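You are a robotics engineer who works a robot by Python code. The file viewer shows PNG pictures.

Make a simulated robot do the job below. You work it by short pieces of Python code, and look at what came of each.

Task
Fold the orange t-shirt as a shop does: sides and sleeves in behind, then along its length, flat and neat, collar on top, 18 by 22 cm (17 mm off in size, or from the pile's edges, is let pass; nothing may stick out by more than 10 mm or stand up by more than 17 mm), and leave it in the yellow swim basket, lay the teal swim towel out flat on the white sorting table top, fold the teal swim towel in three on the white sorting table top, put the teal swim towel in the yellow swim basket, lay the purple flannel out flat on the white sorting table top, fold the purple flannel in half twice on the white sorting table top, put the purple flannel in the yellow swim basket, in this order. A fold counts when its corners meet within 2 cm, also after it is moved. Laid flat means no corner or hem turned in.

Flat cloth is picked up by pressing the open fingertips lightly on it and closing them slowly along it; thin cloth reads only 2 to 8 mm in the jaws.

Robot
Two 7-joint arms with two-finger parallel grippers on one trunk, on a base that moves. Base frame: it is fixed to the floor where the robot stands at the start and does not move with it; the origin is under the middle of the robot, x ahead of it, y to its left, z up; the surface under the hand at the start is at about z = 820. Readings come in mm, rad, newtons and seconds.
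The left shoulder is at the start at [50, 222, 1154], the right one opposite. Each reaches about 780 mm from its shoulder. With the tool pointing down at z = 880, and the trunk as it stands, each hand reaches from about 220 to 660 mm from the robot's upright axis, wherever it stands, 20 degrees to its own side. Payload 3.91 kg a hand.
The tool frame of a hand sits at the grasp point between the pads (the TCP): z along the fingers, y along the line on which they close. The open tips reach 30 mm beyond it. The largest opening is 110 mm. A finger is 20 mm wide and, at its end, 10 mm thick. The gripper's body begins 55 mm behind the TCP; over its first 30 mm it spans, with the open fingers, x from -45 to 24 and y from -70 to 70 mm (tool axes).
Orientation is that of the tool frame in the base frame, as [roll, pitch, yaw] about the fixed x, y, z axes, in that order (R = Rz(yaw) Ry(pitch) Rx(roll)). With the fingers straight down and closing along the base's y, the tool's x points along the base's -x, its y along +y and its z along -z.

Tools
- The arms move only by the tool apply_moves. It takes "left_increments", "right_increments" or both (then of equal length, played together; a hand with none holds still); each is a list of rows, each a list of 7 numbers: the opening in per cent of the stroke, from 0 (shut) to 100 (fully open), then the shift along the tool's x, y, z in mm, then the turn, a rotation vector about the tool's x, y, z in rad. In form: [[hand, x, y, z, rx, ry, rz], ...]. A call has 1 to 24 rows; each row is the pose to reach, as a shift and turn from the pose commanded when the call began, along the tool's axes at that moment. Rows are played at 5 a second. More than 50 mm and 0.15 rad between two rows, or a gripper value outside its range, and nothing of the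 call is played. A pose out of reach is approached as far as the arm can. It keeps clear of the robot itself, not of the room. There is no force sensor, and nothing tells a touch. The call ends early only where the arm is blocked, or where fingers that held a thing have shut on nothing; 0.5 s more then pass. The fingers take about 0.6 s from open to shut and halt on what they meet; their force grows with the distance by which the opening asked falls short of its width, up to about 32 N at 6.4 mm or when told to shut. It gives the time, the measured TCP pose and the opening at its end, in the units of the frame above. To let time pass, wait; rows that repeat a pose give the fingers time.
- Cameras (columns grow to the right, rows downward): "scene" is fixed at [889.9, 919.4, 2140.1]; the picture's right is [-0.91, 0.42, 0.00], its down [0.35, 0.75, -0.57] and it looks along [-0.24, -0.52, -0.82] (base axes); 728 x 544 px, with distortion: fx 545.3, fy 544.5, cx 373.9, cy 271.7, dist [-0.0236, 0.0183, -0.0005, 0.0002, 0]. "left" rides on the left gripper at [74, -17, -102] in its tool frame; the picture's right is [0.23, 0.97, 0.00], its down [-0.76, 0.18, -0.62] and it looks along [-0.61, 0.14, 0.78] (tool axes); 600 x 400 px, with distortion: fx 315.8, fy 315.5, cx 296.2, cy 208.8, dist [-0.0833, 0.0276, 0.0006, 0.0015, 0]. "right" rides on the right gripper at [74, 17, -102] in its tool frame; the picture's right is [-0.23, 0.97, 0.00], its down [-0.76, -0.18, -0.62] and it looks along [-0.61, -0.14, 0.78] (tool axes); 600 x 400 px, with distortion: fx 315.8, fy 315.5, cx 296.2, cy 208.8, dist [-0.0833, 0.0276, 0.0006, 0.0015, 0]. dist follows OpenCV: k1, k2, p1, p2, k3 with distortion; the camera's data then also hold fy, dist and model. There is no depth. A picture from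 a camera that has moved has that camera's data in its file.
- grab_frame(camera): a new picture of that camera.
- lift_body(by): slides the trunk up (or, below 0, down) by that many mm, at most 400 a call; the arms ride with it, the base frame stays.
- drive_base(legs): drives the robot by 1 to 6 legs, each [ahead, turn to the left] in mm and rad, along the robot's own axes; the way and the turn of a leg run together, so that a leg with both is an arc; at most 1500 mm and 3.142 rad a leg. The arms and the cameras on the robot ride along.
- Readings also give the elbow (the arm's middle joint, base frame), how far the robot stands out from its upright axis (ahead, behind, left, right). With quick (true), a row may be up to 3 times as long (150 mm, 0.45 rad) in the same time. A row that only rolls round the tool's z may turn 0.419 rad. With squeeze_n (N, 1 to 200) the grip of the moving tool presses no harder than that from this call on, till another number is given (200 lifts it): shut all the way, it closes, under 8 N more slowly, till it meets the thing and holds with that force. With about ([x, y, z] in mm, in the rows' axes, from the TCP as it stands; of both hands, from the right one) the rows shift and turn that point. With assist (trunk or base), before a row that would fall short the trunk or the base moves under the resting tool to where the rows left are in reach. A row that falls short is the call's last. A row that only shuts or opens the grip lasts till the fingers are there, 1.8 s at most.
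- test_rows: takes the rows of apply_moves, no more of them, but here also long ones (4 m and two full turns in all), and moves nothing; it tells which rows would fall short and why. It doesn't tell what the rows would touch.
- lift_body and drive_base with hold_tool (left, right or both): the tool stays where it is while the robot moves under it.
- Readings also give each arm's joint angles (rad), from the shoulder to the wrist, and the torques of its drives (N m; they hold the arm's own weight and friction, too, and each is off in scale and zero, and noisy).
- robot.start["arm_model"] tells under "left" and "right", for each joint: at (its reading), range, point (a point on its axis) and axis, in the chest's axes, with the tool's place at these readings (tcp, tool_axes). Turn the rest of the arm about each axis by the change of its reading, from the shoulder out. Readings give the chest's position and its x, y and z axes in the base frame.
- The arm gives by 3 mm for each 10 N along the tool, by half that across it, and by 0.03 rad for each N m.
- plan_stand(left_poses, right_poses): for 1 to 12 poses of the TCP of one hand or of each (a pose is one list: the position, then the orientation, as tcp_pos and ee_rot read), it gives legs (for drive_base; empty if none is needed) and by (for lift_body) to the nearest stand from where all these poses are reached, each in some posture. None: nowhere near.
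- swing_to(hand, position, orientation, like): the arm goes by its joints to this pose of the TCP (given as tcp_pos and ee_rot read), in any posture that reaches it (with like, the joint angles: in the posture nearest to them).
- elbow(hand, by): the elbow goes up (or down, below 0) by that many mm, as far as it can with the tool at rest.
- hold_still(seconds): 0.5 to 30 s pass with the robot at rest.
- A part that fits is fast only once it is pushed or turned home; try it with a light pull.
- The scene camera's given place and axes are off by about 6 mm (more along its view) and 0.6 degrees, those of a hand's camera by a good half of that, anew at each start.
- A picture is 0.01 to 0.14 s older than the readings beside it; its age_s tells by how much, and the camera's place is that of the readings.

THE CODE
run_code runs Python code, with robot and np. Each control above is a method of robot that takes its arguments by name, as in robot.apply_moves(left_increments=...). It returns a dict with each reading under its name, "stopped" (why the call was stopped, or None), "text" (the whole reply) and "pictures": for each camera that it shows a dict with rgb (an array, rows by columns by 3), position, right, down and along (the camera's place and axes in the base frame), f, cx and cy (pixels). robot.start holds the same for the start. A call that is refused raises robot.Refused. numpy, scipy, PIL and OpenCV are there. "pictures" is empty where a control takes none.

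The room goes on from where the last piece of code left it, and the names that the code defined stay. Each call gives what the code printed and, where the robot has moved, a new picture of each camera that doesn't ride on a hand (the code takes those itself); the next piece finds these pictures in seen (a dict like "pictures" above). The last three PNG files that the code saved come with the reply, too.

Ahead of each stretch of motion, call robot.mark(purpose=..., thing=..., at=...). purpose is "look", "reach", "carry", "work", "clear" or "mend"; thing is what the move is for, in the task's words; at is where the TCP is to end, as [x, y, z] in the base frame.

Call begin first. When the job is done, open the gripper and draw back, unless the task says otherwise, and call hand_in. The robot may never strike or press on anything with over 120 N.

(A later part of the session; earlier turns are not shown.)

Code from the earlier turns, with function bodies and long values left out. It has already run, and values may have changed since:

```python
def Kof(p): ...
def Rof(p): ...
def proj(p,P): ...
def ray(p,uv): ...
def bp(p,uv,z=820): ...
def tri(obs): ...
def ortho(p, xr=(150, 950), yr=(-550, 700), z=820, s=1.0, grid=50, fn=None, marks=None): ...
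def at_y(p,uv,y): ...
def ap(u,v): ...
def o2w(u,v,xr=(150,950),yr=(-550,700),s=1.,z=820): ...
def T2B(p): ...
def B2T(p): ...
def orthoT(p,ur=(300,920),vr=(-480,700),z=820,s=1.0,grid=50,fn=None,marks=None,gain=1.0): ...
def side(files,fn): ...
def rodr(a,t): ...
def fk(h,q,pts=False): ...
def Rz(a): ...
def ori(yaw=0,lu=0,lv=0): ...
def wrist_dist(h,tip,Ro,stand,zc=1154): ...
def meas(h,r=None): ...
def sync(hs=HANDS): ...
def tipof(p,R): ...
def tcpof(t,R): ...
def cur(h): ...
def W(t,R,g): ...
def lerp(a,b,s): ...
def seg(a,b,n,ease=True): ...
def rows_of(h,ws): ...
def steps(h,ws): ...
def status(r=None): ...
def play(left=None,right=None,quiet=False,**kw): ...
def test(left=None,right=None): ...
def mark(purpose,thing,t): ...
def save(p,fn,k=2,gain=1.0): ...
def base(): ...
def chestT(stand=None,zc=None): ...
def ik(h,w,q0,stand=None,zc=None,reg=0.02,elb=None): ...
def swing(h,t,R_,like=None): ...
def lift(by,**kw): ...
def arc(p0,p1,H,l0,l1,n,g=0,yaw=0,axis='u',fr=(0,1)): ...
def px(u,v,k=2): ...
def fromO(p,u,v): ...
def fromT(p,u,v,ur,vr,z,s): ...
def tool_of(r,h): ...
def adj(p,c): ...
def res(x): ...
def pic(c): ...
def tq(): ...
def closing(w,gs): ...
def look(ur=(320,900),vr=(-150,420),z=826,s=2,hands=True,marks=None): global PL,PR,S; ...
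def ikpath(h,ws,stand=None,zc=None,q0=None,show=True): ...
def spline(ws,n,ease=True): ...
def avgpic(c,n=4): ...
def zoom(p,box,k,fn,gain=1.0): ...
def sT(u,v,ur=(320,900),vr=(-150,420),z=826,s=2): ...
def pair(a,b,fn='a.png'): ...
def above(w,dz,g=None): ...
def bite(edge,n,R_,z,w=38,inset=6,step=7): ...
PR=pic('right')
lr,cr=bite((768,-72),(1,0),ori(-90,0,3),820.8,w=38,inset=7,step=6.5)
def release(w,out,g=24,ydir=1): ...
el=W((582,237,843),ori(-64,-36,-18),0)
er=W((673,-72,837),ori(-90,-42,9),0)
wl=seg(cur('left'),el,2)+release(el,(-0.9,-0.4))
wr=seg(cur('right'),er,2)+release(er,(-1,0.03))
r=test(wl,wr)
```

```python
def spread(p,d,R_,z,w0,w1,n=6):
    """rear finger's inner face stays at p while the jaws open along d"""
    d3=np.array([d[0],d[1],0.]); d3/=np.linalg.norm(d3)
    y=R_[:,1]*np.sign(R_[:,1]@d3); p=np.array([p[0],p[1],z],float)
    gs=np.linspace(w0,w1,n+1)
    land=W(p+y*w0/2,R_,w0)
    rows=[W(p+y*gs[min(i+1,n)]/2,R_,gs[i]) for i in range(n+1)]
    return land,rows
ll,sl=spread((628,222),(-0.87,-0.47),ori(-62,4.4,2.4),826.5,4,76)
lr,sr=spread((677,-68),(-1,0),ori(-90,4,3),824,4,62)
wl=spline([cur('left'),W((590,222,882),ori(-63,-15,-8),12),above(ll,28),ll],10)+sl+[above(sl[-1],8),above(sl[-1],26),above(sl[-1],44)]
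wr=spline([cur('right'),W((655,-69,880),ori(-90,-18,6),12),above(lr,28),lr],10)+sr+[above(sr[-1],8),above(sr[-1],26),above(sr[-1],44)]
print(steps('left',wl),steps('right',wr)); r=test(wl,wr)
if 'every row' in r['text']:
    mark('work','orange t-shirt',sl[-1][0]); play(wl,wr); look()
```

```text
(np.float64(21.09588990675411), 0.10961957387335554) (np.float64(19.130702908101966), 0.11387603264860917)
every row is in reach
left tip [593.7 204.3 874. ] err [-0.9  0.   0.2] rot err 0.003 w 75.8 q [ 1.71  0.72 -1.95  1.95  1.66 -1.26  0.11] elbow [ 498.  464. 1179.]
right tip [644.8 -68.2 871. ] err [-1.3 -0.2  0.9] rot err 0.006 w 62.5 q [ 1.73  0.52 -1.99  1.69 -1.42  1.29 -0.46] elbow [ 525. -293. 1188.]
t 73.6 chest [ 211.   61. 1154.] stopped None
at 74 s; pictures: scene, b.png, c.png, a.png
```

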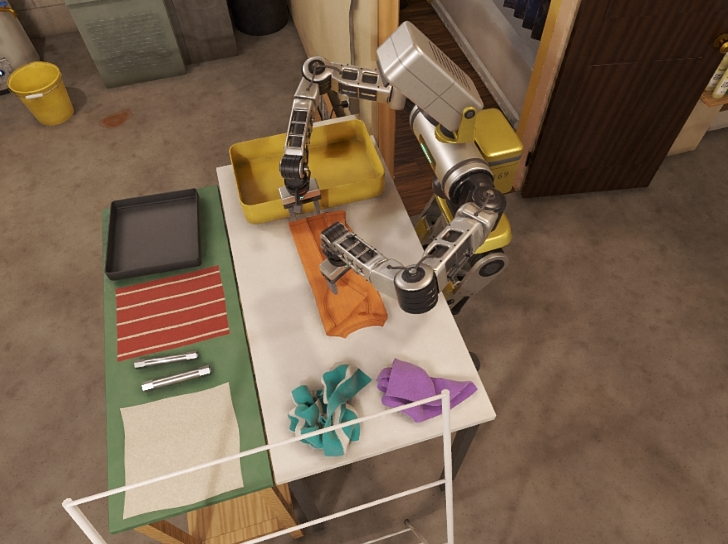

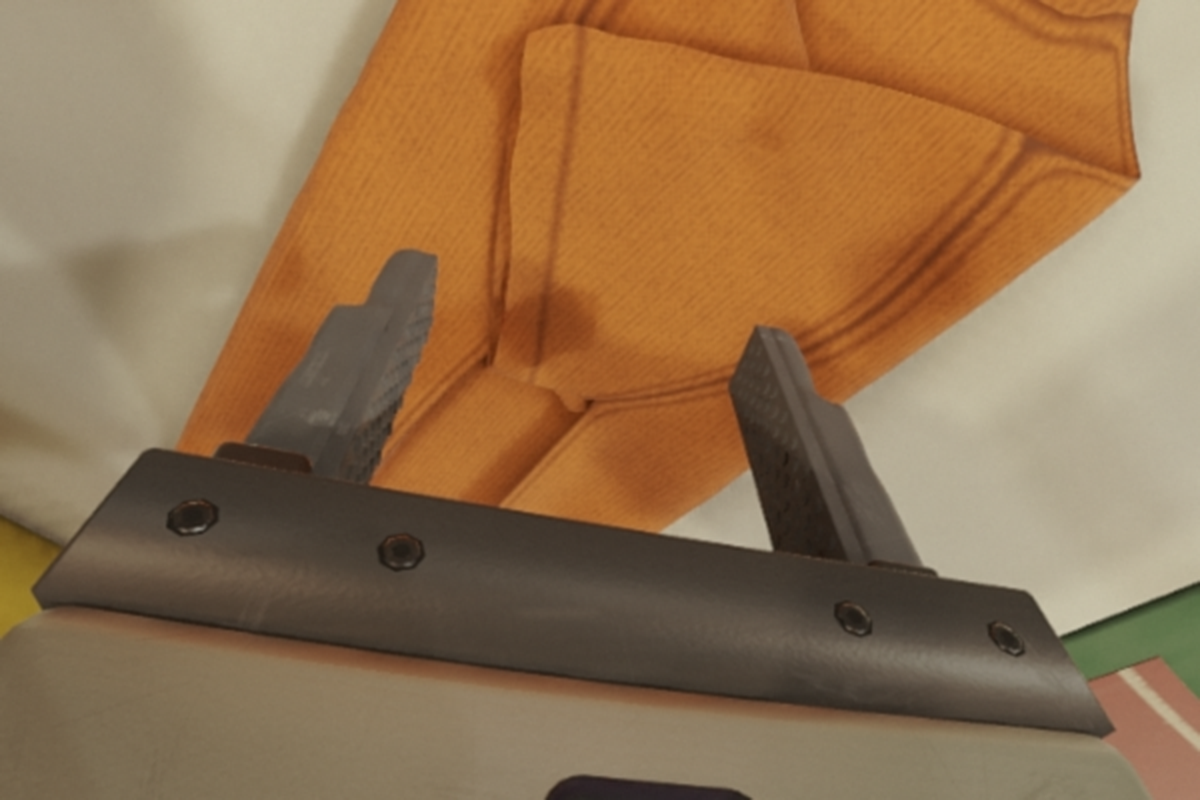

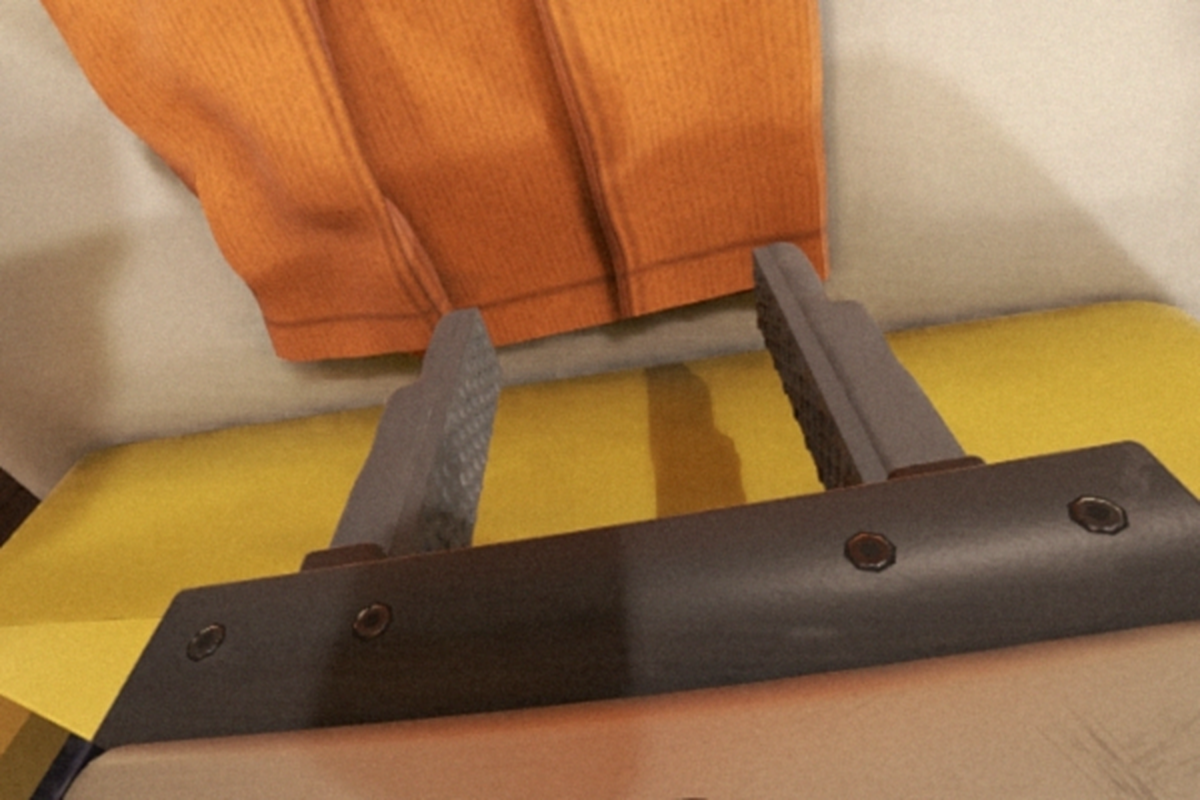

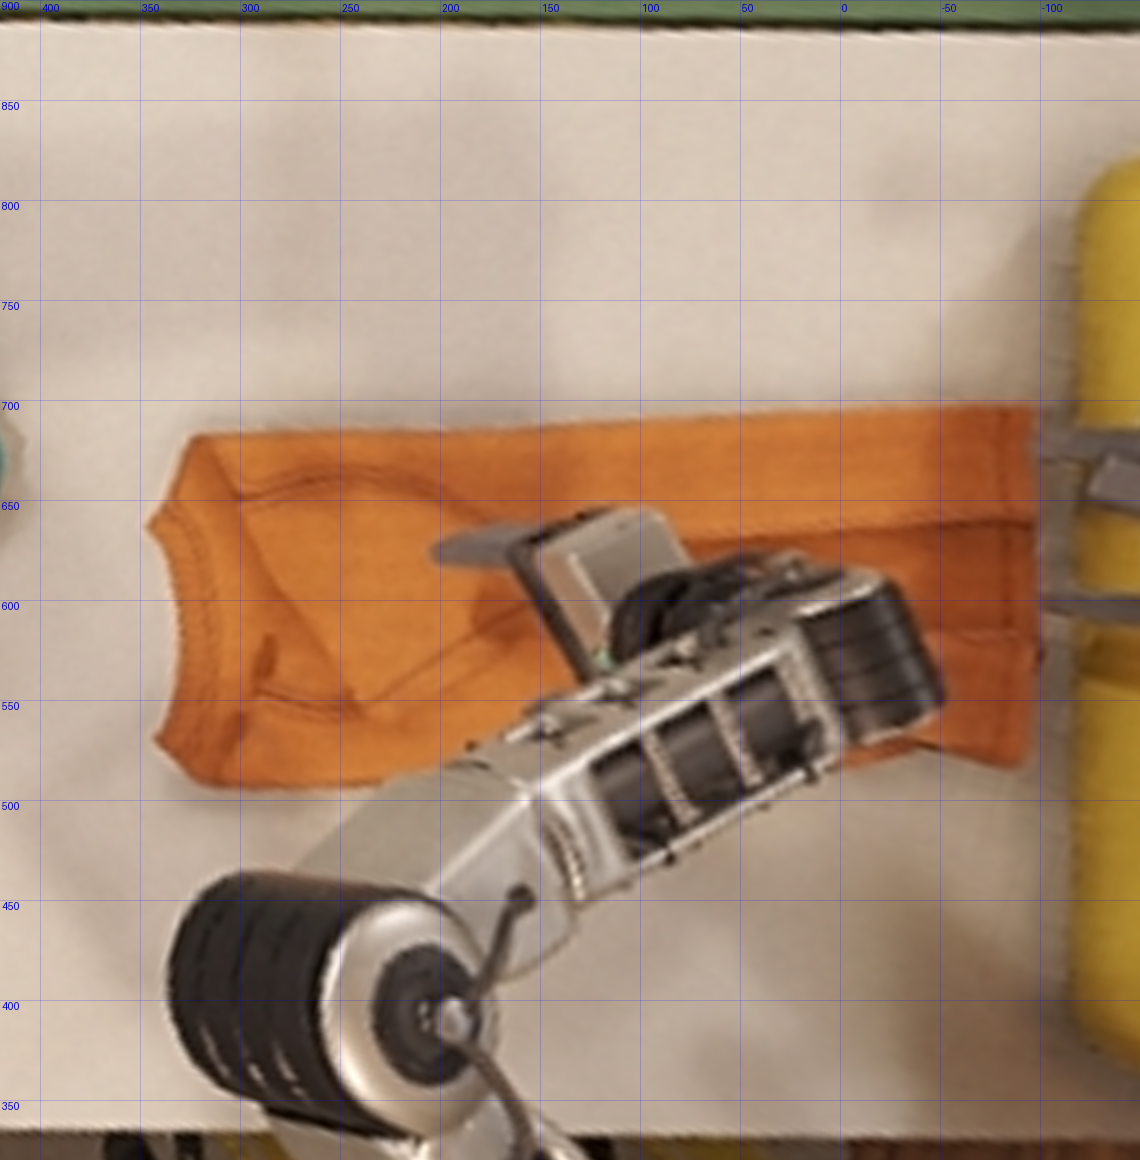

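```python
dl=W((594,293,823.2),ori(-88),108); dr=W((606,-66,823.2),ori(-88,0,2),108)
wl=spline([cur('left'),above(dl,26),dl],7); wr=spline([cur('right'),above(dr,26),dr],7)
D=np.array([-45,36,0.])
el=W(dl[0]+D,dl[1],108); er=W(dr[0]+D,dr[1],108)
wl+=[dl]+seg(dl,el,6)+[el,above(el,12),above(el,35),above(el,60)]; wr+=[dr]+seg(dr,er,6)+[er,above(er,12),above(er,35),above(er,60)]
print(steps('left',wl),steps('right',wr)); r=test(wl,wr)
if 'every row' in r['text']:
    mark('work','orange t-shirt',el[0]); play(wl,wr); look()
```

```text
(np.float64(25.0), 0.09419530937458712) (np.float64(25.0), 0.02023226328009763)
every row is in reach
left tip [547.8 328.9 883.4] err [-1.2 -0.1  0.2] rot err 0.004 w 108.0 q [ 1.83  1.21 -2.06  2.23  1.49 -1.32 -0.52] elbow [ 383.  555. 1177.]
right tip [560.2 -30.  884.2] err [-0.8  0.   1. ] rot err 0.005 w 108.4 q [ 1.78  0.51 -1.98  2.07 -1.55  1.25 -0.1 ] elbow [ 523. -291. 1204.]
t 77.7 chest [ 211.   61. 1154.] stopped None
at 78 s; pictures: scene, b.png, c.png, a.png
```

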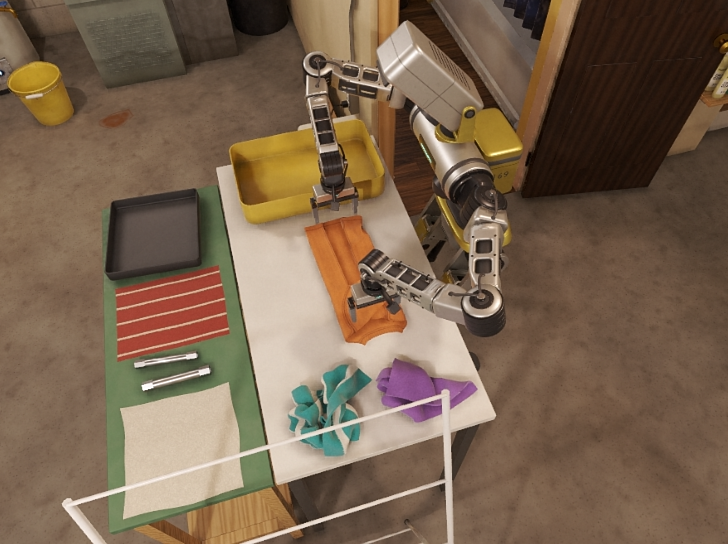

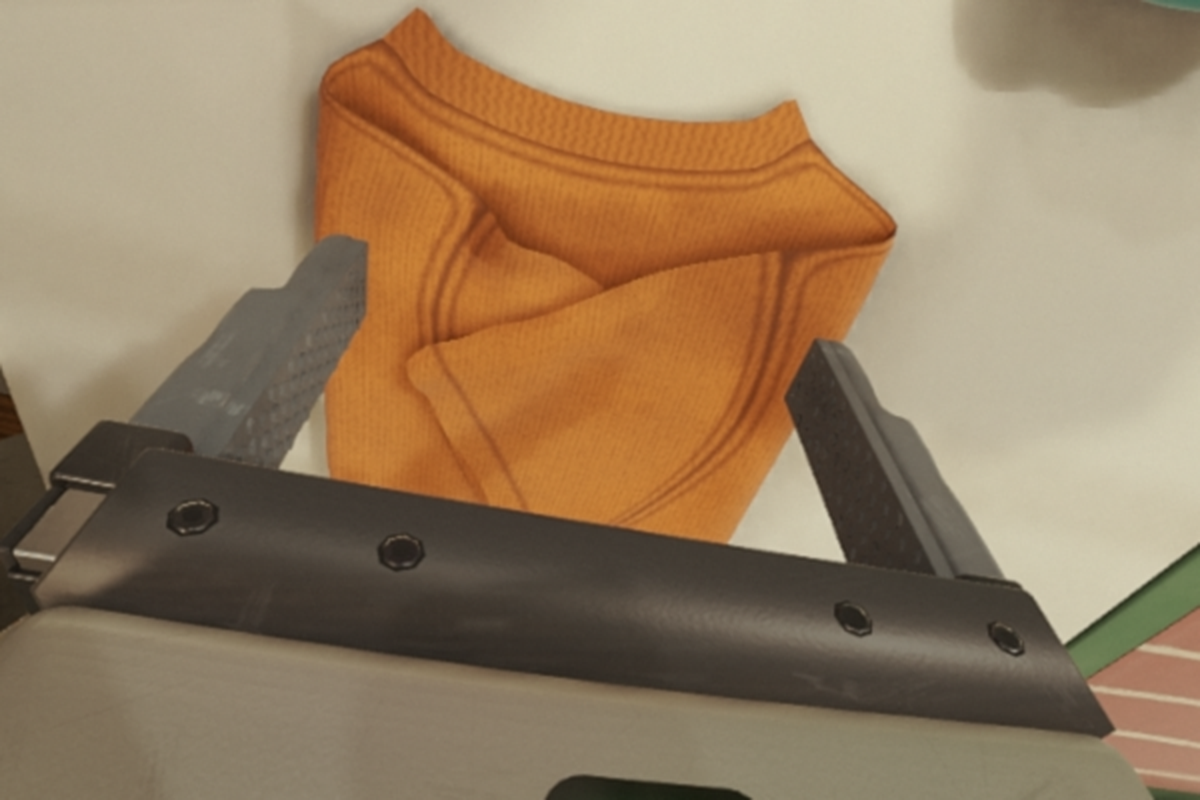

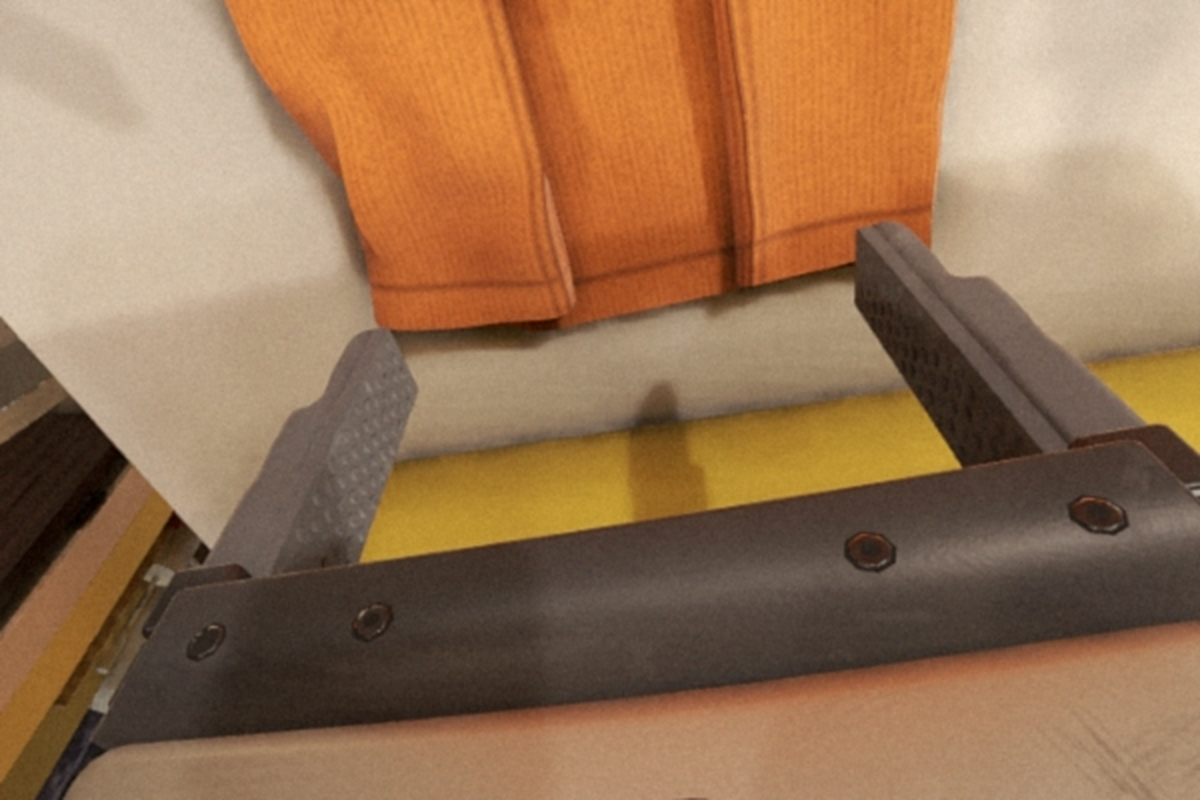

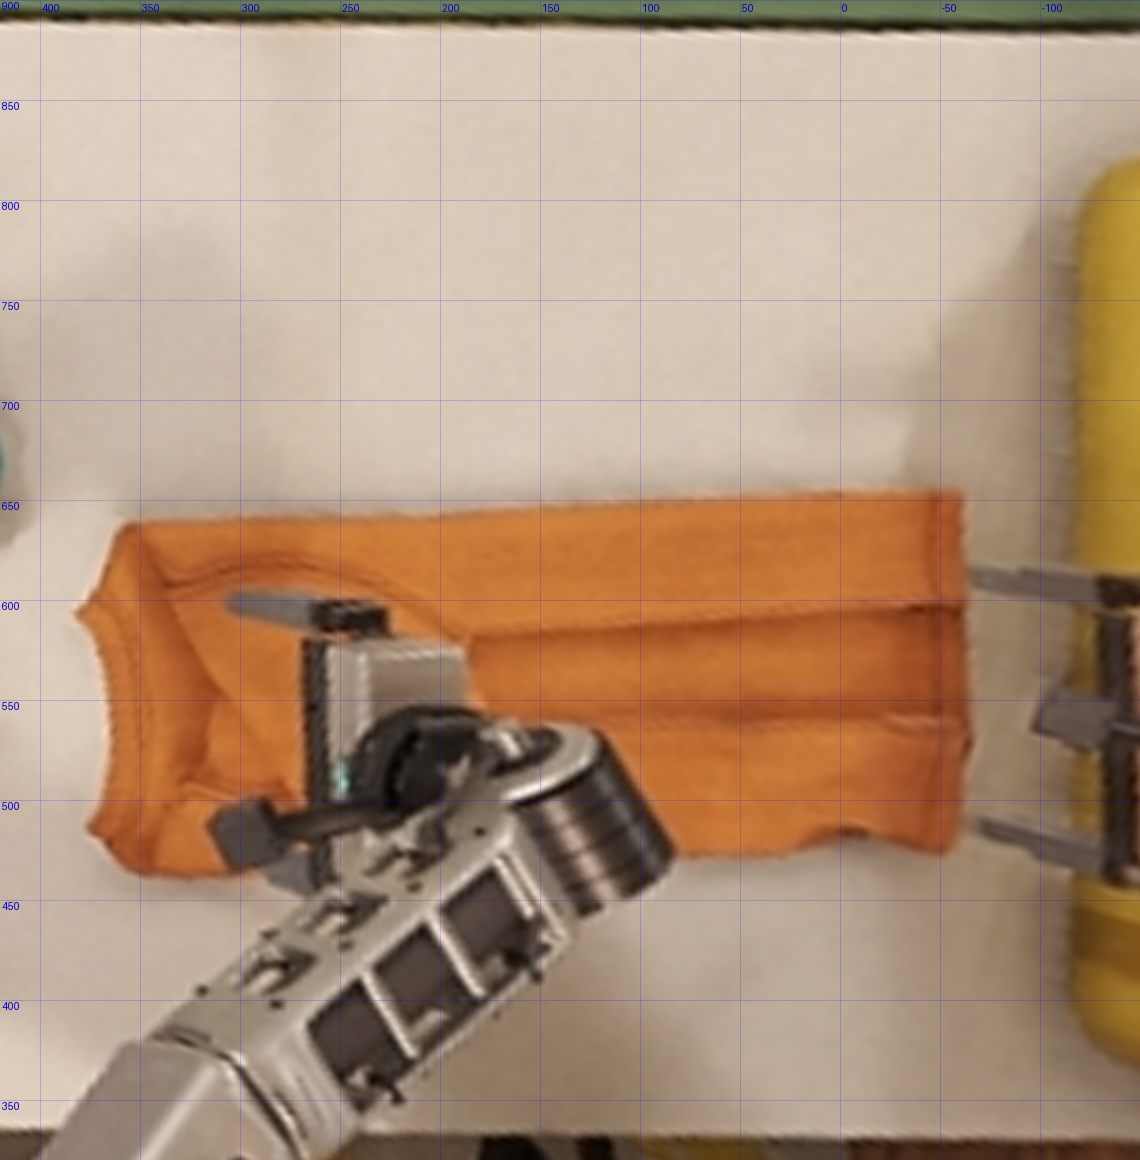

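```python
pair(dict(p=PL,ur=(440,680),vr=(250,410),z=826,s=3.5,grid=20),dict(p=PR,ur=(440,680),vr=(-130,40),z=828,s=3.5,grid=20))
YL,YR=-178,2
ll,cl=bite((626,-61),(0.03,-1),ori(YL),822.8,w=40,inset=8,step=6.7)
lr,cr=bite((503,-59),(0.03,-1),ori(YR),822.8,w=40,inset=8,step=6.7)
def xfold(t0,yaw,lean):
    a=np.array([-0.033,1,0]); t0=np.array(t0)
    return [W(t0+a*d+[0,0,h],ori(yaw,0,l),0) for d,h,l in ((55,85,0),(160,148,lean*0.4),(250,98,lean*0.8),(305,30,lean))]
for lean in (10,18,25):
    print(lean,end=' ')
    test([W((600,150,900),ori(-135),60),above(ll,30),ll]+xfold(cl[-1][0],YL,lean),[W((510,-30,880),ori(-30),60),above(lr,30),lr]+xfold(cr[-1][0],YR,lean))
```

```text
10 right hand would fall short: row 6, 7 (row 6: joint 2 at its end (1 is at the shoulder); short by 6.0 mm and 0.0 rad; no clear posture reaches the last pose from here; it does with the tool turned by [0.524, -0.052, 0.0] rad about the base axes; with assist the robot looks for a place from which the rows are in reach)
18 right hand would fall short: row 6, 7 (row 6: joint 2 at its end (1 is at the shoulder); short by 28.0 mm and 0.035 rad; no clear posture reaches the last pose from here; it does with the tool turned by [0.524, -0.052, 0.0] rad about the base axes; with assist the robot looks for a place from which the rows are in reach)
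25 right hand would fall short: row 6, 7 (row 6: joint 2 at its end (1 is at the shoulder); short by 44.0 mm and 0.087 rad; no clear posture reaches the last pose from here; with assist the robot looks for a place from which the rows are in reach)
at 78 s; pictures: scene, a.png
```

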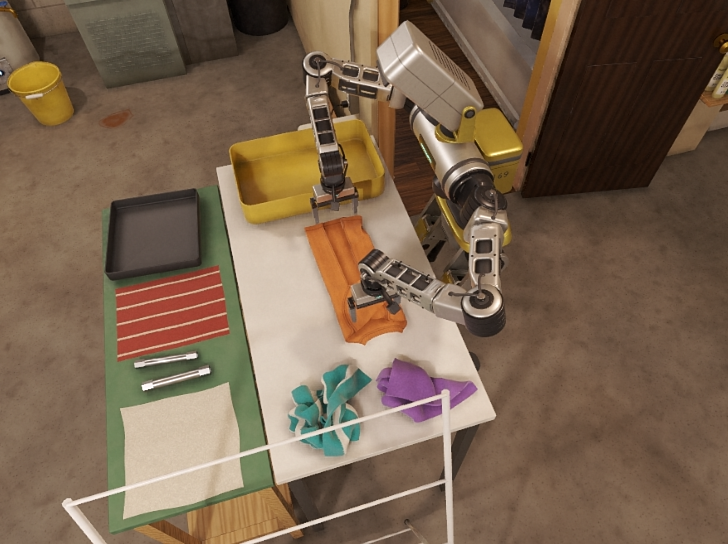

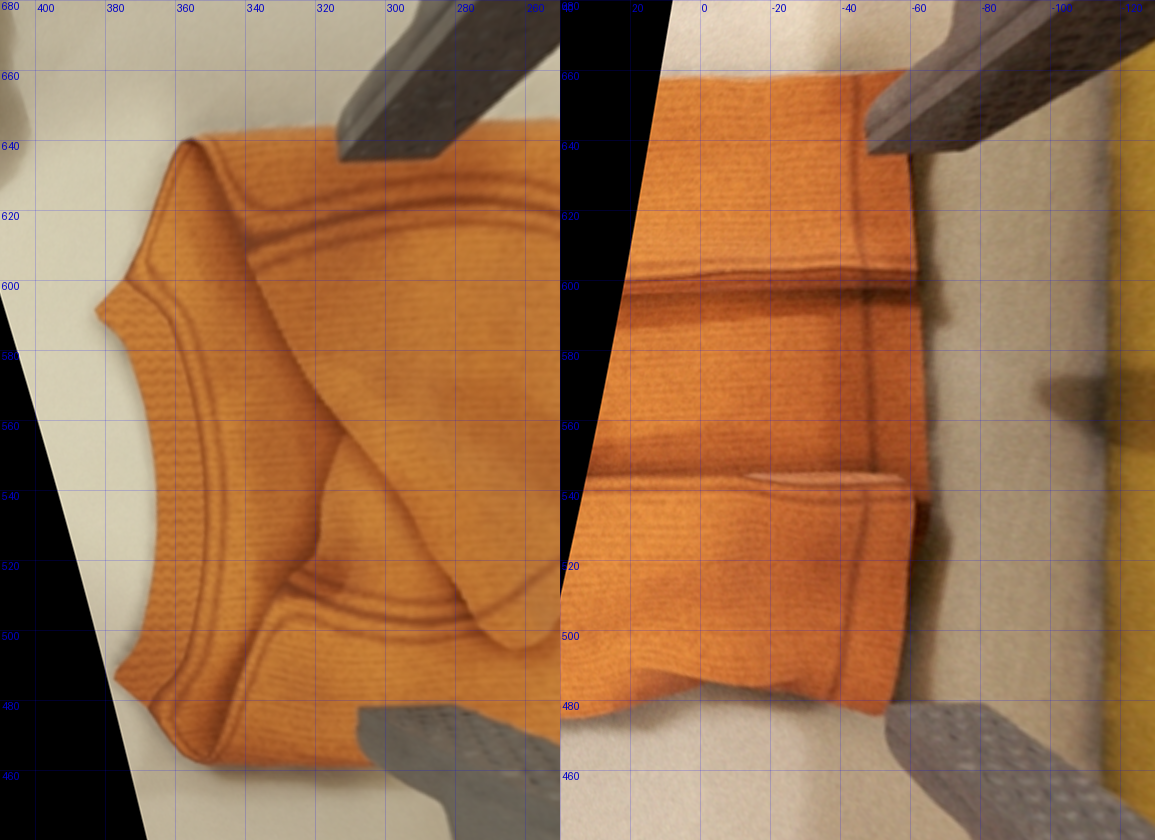

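```python
aX=np.array([-0.033,1,0])
def xp(t0,yaw,pts): return [W(np.array(t0)+aX*d+[0,0,h],ori(yaw,0,l),0) for d,h,l in pts]
pts=((-5,70,0),(-60,160,-5),(30,150,3),(115,102,10),(178,30,16))
test([W((600,150,900),ori(-135),60),above(ll,30),ll]+xp(cl[-1][0],YL,pts),[W((510,-30,880),ori(-30),60),above(lr,30),lr]+xp(cr[-1][0],YR,pts));
```

```text
every row is in reach
at 78 s; pictures: scene
```

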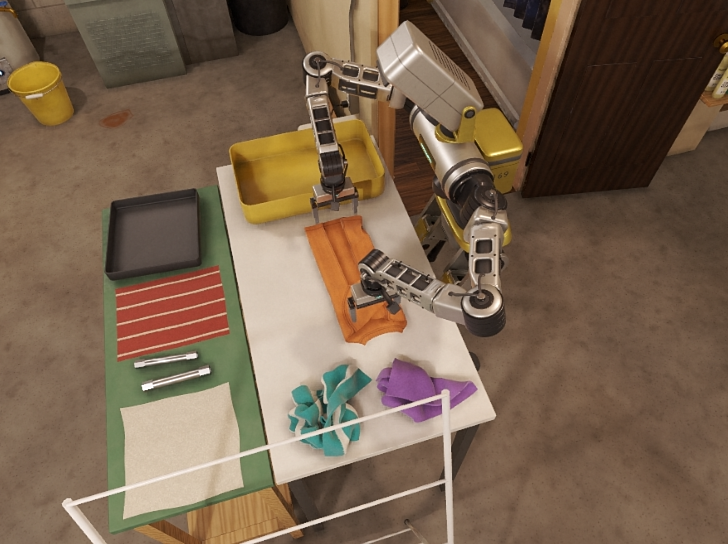

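```python
ll,cl=bite((628,-60),(0.03,-1),ori(YL),822.8,w=40,inset=8,step=6.7)
lr,cr=bite((505,-58),(0.03,-1),ori(YR),822.8,w=40,inset=8,step=6.7)
wl=spline([cur('left'),W((605,150,895),ori(-135),60),above(ll,45)],15)+seg(above(ll,45),ll,4)
wr=spline([cur('right'),W((515,-30,880),ori(-30),55),above(lr,45)],15)+seg(above(lr,45),lr,4)
print(steps('left',wl),steps('right',wr))
mark('reach','orange t-shirt',ll[0]); r=play(wl,wr)
if not r['stopped']:
    mark('work','orange t-shirt',cl[-1][0]); play(cl,cr)
look()
```

```text
(np.float64(30.70601585806189), 0.13245588687769924) (np.float64(13.579951288348639), 0.12842409465221333)
left tip [626.5 -32.5 825. ] err [-0.7 -0.5  2.2] rot err 0.004 w 38.9 q [ 1.52 -0.1  -1.89  1.27  1.62 -1.25 -1.73] elbow [ 555.  233. 1133.]
right tip [503.1 -29.2 825.3] err [-1.   0.8  2.5] rot err 0.006 w 38.9 q [ 1.68  0.49 -2.12  2.22 -1.8   1.12 -1.43] elbow [ 530. -287. 1174.]
t 82.1 chest [ 210.   62. 1154.] stopped None
left tip [625.9 -13.9 825.2] err [-0.7 -0.9  1.9] rot err 0.004 w 7.4 q [ 1.53 -0.04 -1.89  1.35  1.6  -1.25 -1.72] elbow [ 558.  252. 1135.]
right tip [503.5 -11.  825.7] err [-0.1  0.1  2.4] rot err 0.004 w 4.1 q [ 1.67  0.43 -2.09  2.18 -1.78  1.13 -1.4 ] elbow [ 537. -269. 1171.]
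t 89.2 chest [ 210.   61. 1154.] stopped None
at 89 s; pictures: scene, b.png, c.png, a.png
```

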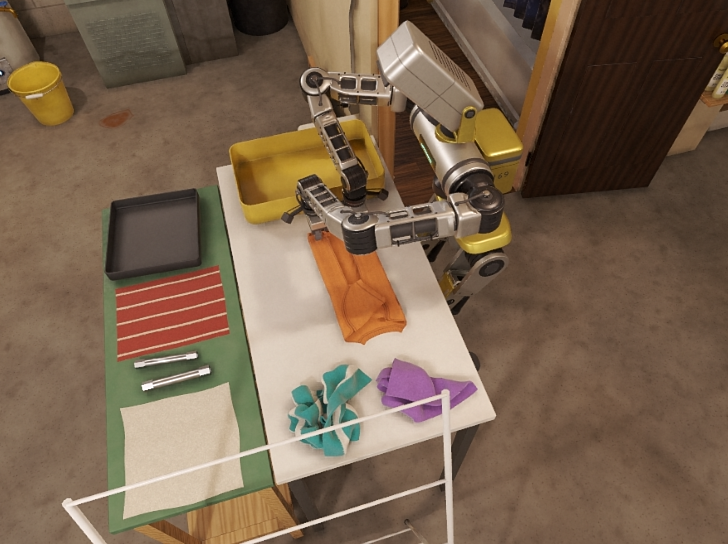

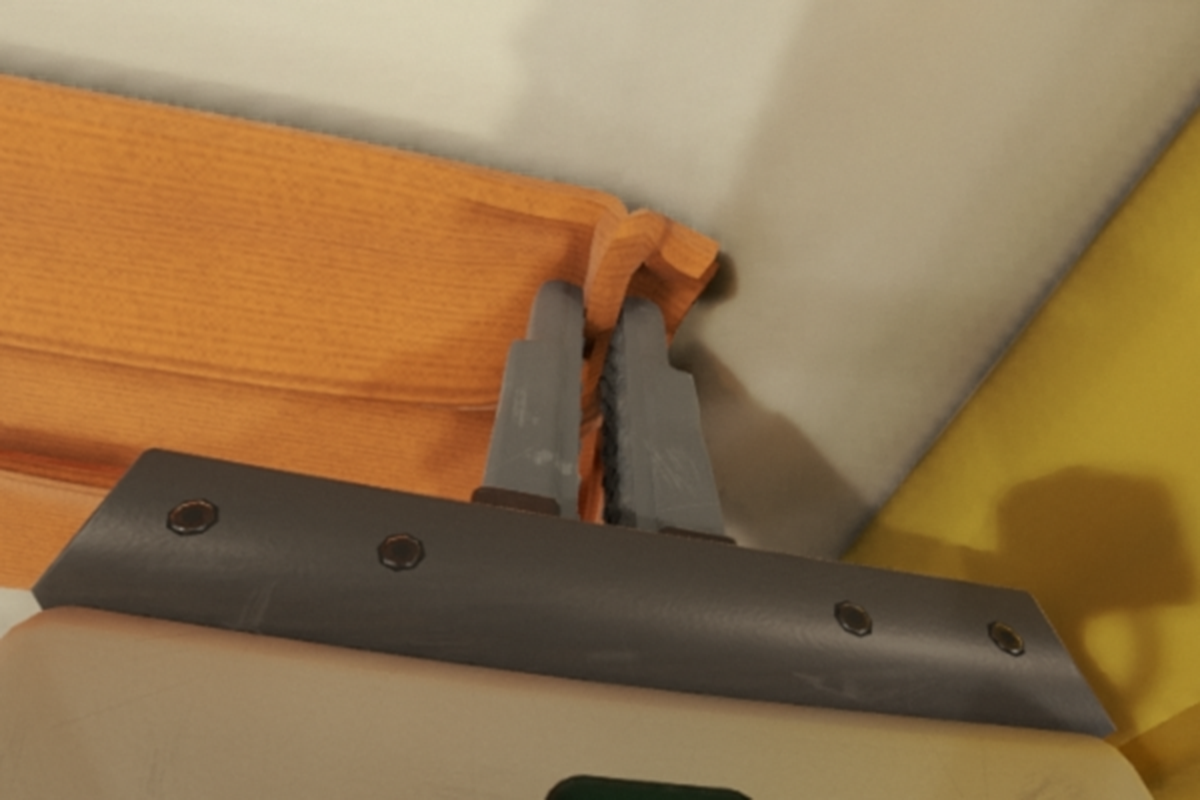

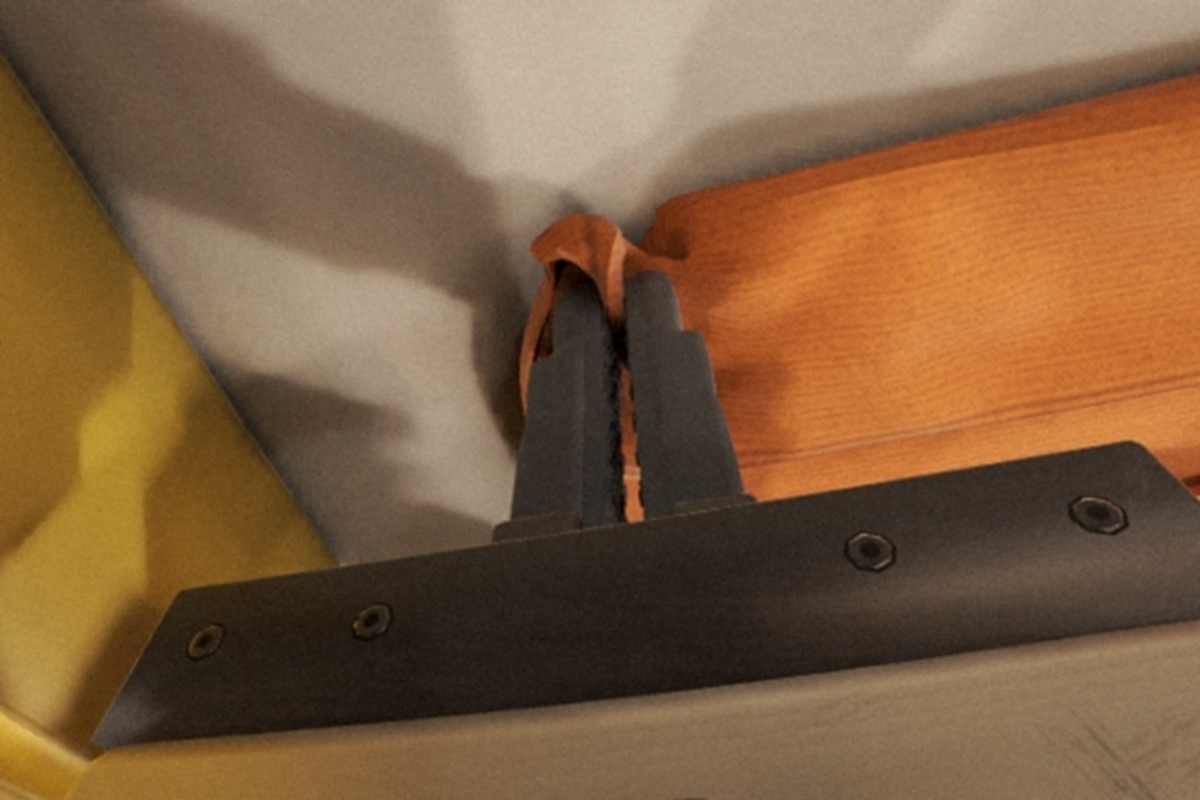

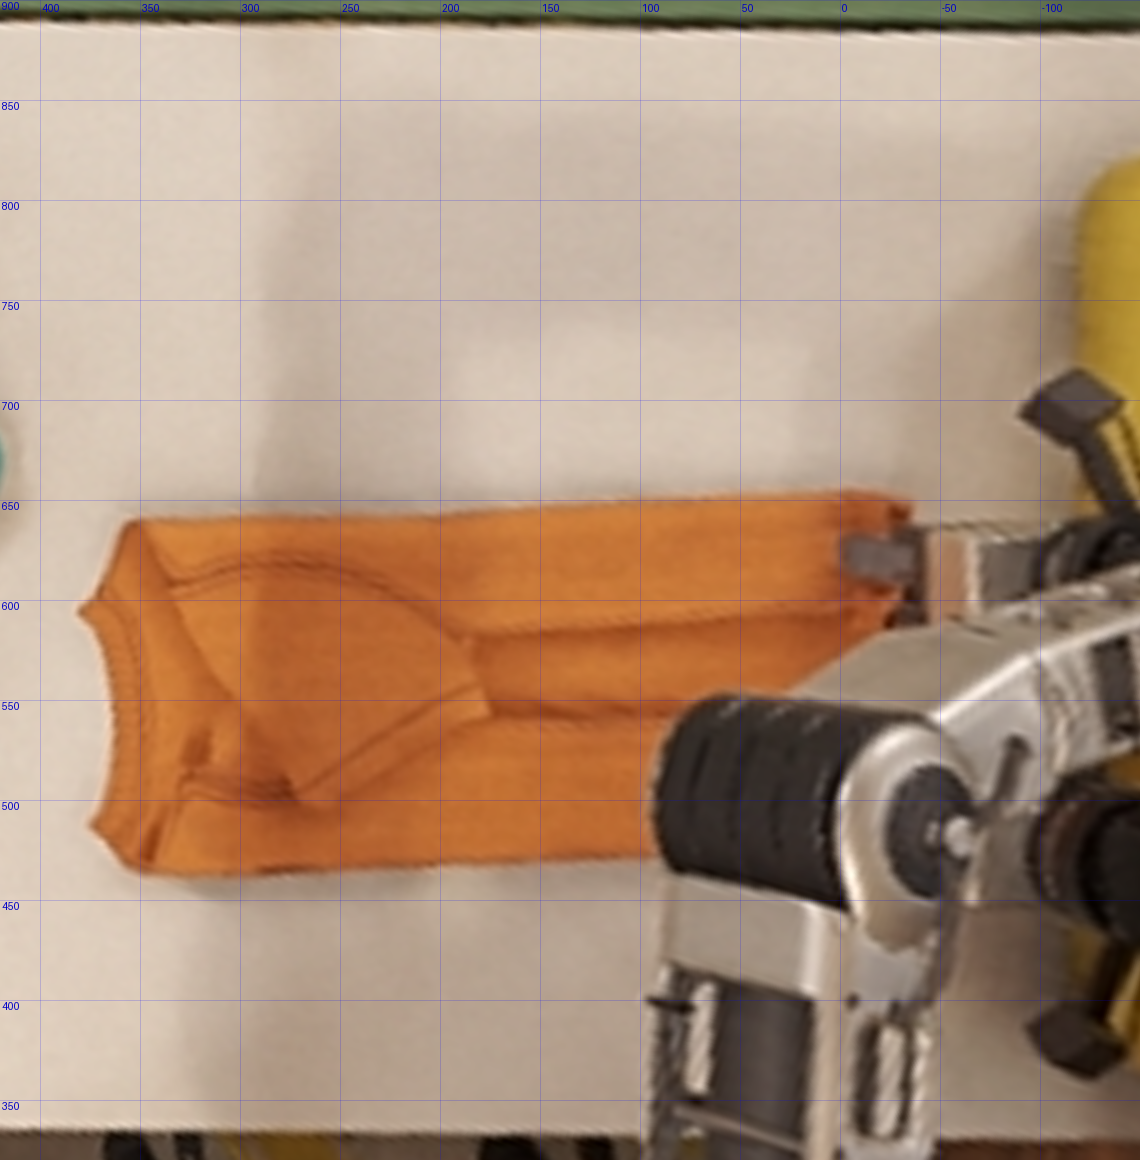

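```python
TL=cur('left')[0].copy(); TR=cur('right')[0].copy()
p1=((-6,70,0),(-58,160,-5))
wl=spline([cur('left')]+xp(TL,YL,p1),10); wr=spline([cur('right')]+xp(TR,YR,p1),10)
mark('work','orange t-shirt',wl[-1][0]); play(wl,wr); look()
```

```text
left tip [628.9 -71.3 983.8] err [ 0.4 -0.2  0.5] rot err 0.007 w 7.4 q [ 1.78 -0.27 -1.68  1.06  1.81 -1.6  -1.79] elbow [ 537.  185. 1211.]
right tip [504.5 -69.2 983.6] err [-1.  -0.2  0.3] rot err 0.004 w 3.7 q [ 2.02  0.84 -1.83  2.37 -1.3   1.33 -1.71] elbow [ 454. -370. 1241.]
t 92.4 chest [ 211.   61. 1154.] stopped None
at 93 s; pictures: scene, b.png, c.png, a.png
```

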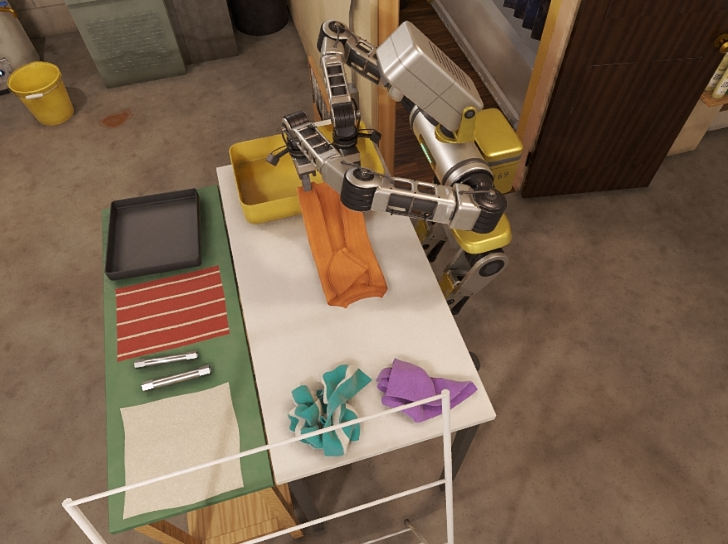

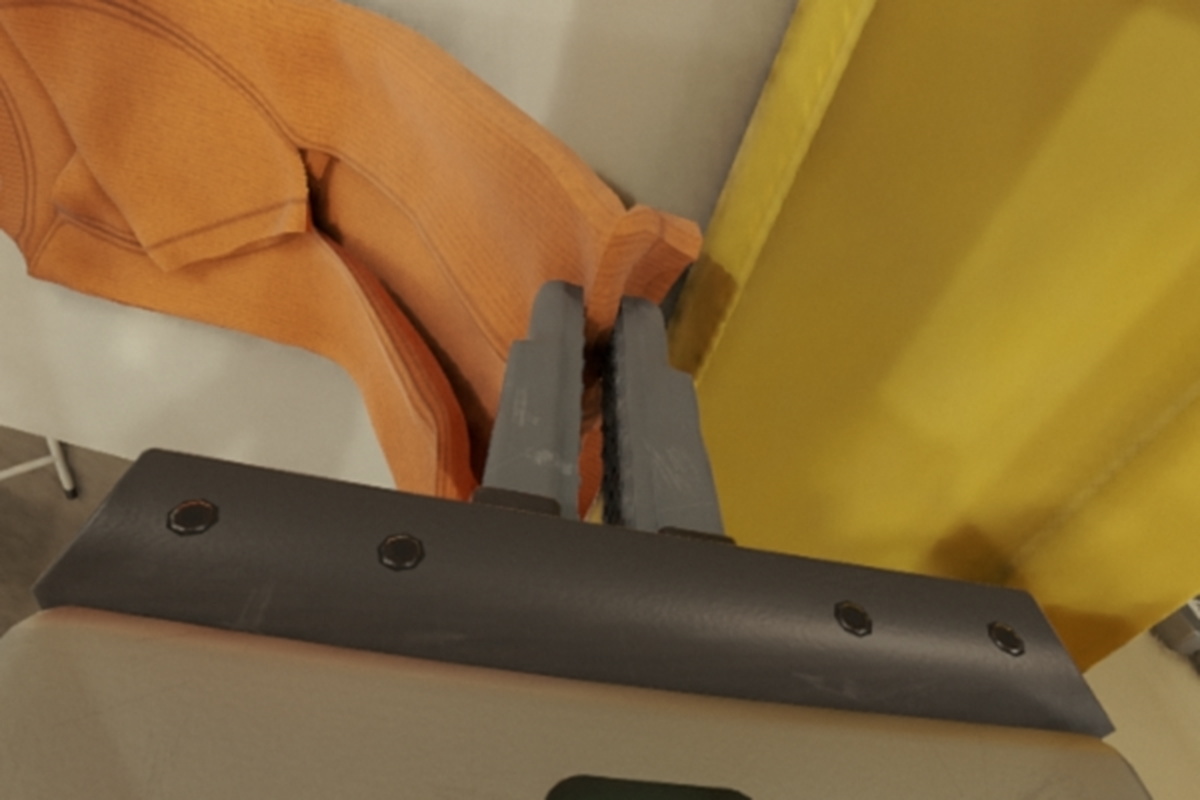

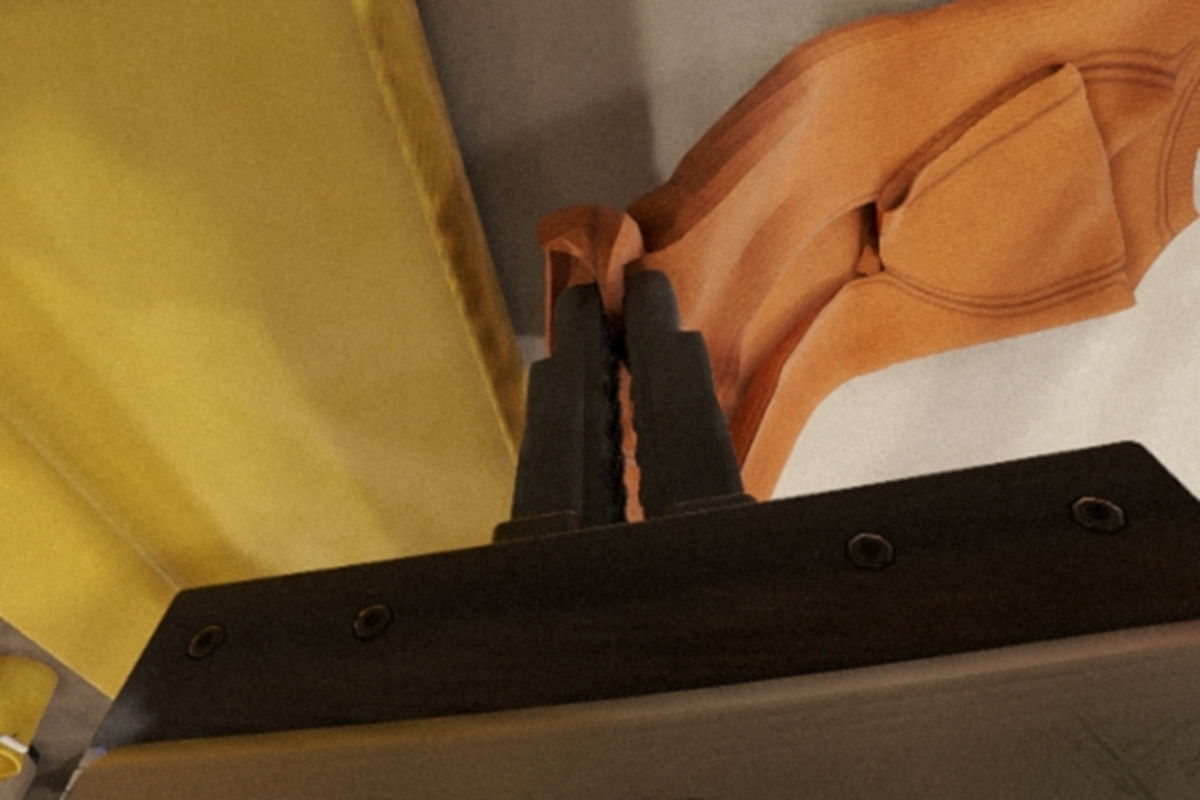

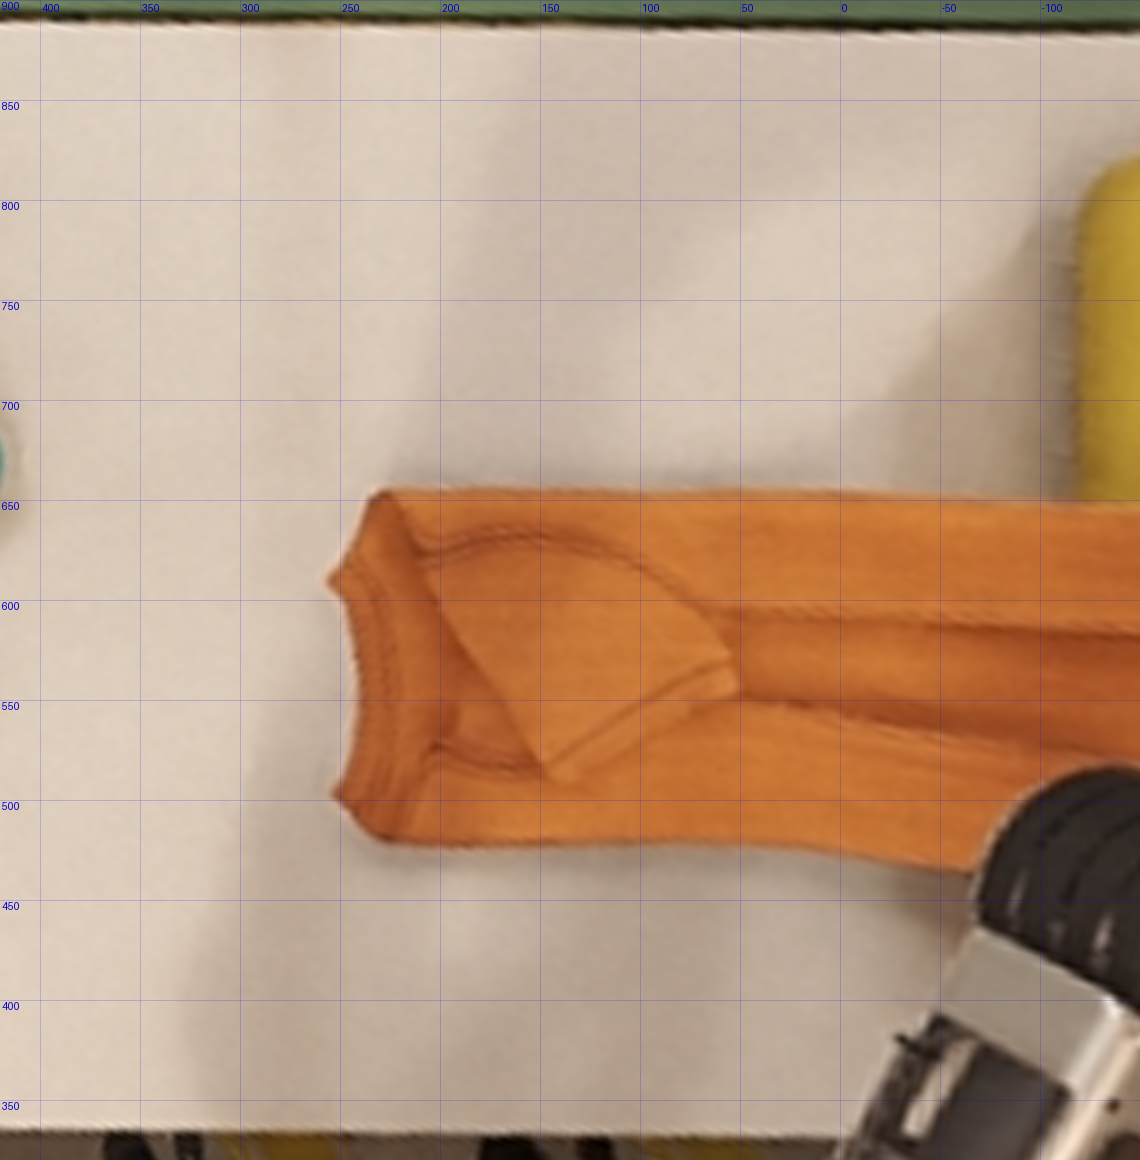

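```python
def xq(U,yaw,pts): return [W((U,v,z),ori(yaw,0,l),0) for v,z,l in pts]
p2=((20,975,3),(106,932,10),(163,866,16))
wl=spline([cur('left')]+xq(627.5,-180,p2),13); wr=spline([cur('right')]+xq(504.5,0,p2),13)
mark('work','orange t-shirt',wl[-1][0]); play(wl,wr); look()
```

```text
left tip [627.6 162.7 866.3] err [ 0.1 -0.3  0.3] rot err 0.002 w 7.4 q [ 1.54  0.75 -1.78  1.88  1.6  -1.1  -2.04] elbow [ 493.  471. 1141.]
right tip [503.  163.  866.6] err [-1.5  0.   0.6] rot err 0.003 w 3.7 q [ 1.74 -0.36 -1.96  1.47 -1.31  1.43 -1.41] elbow [ 530.  -41. 1191.]
t 95.7 chest [ 211.   61. 1154.] stopped None
at 96 s; pictures: scene, b.png, c.png, a.png
```

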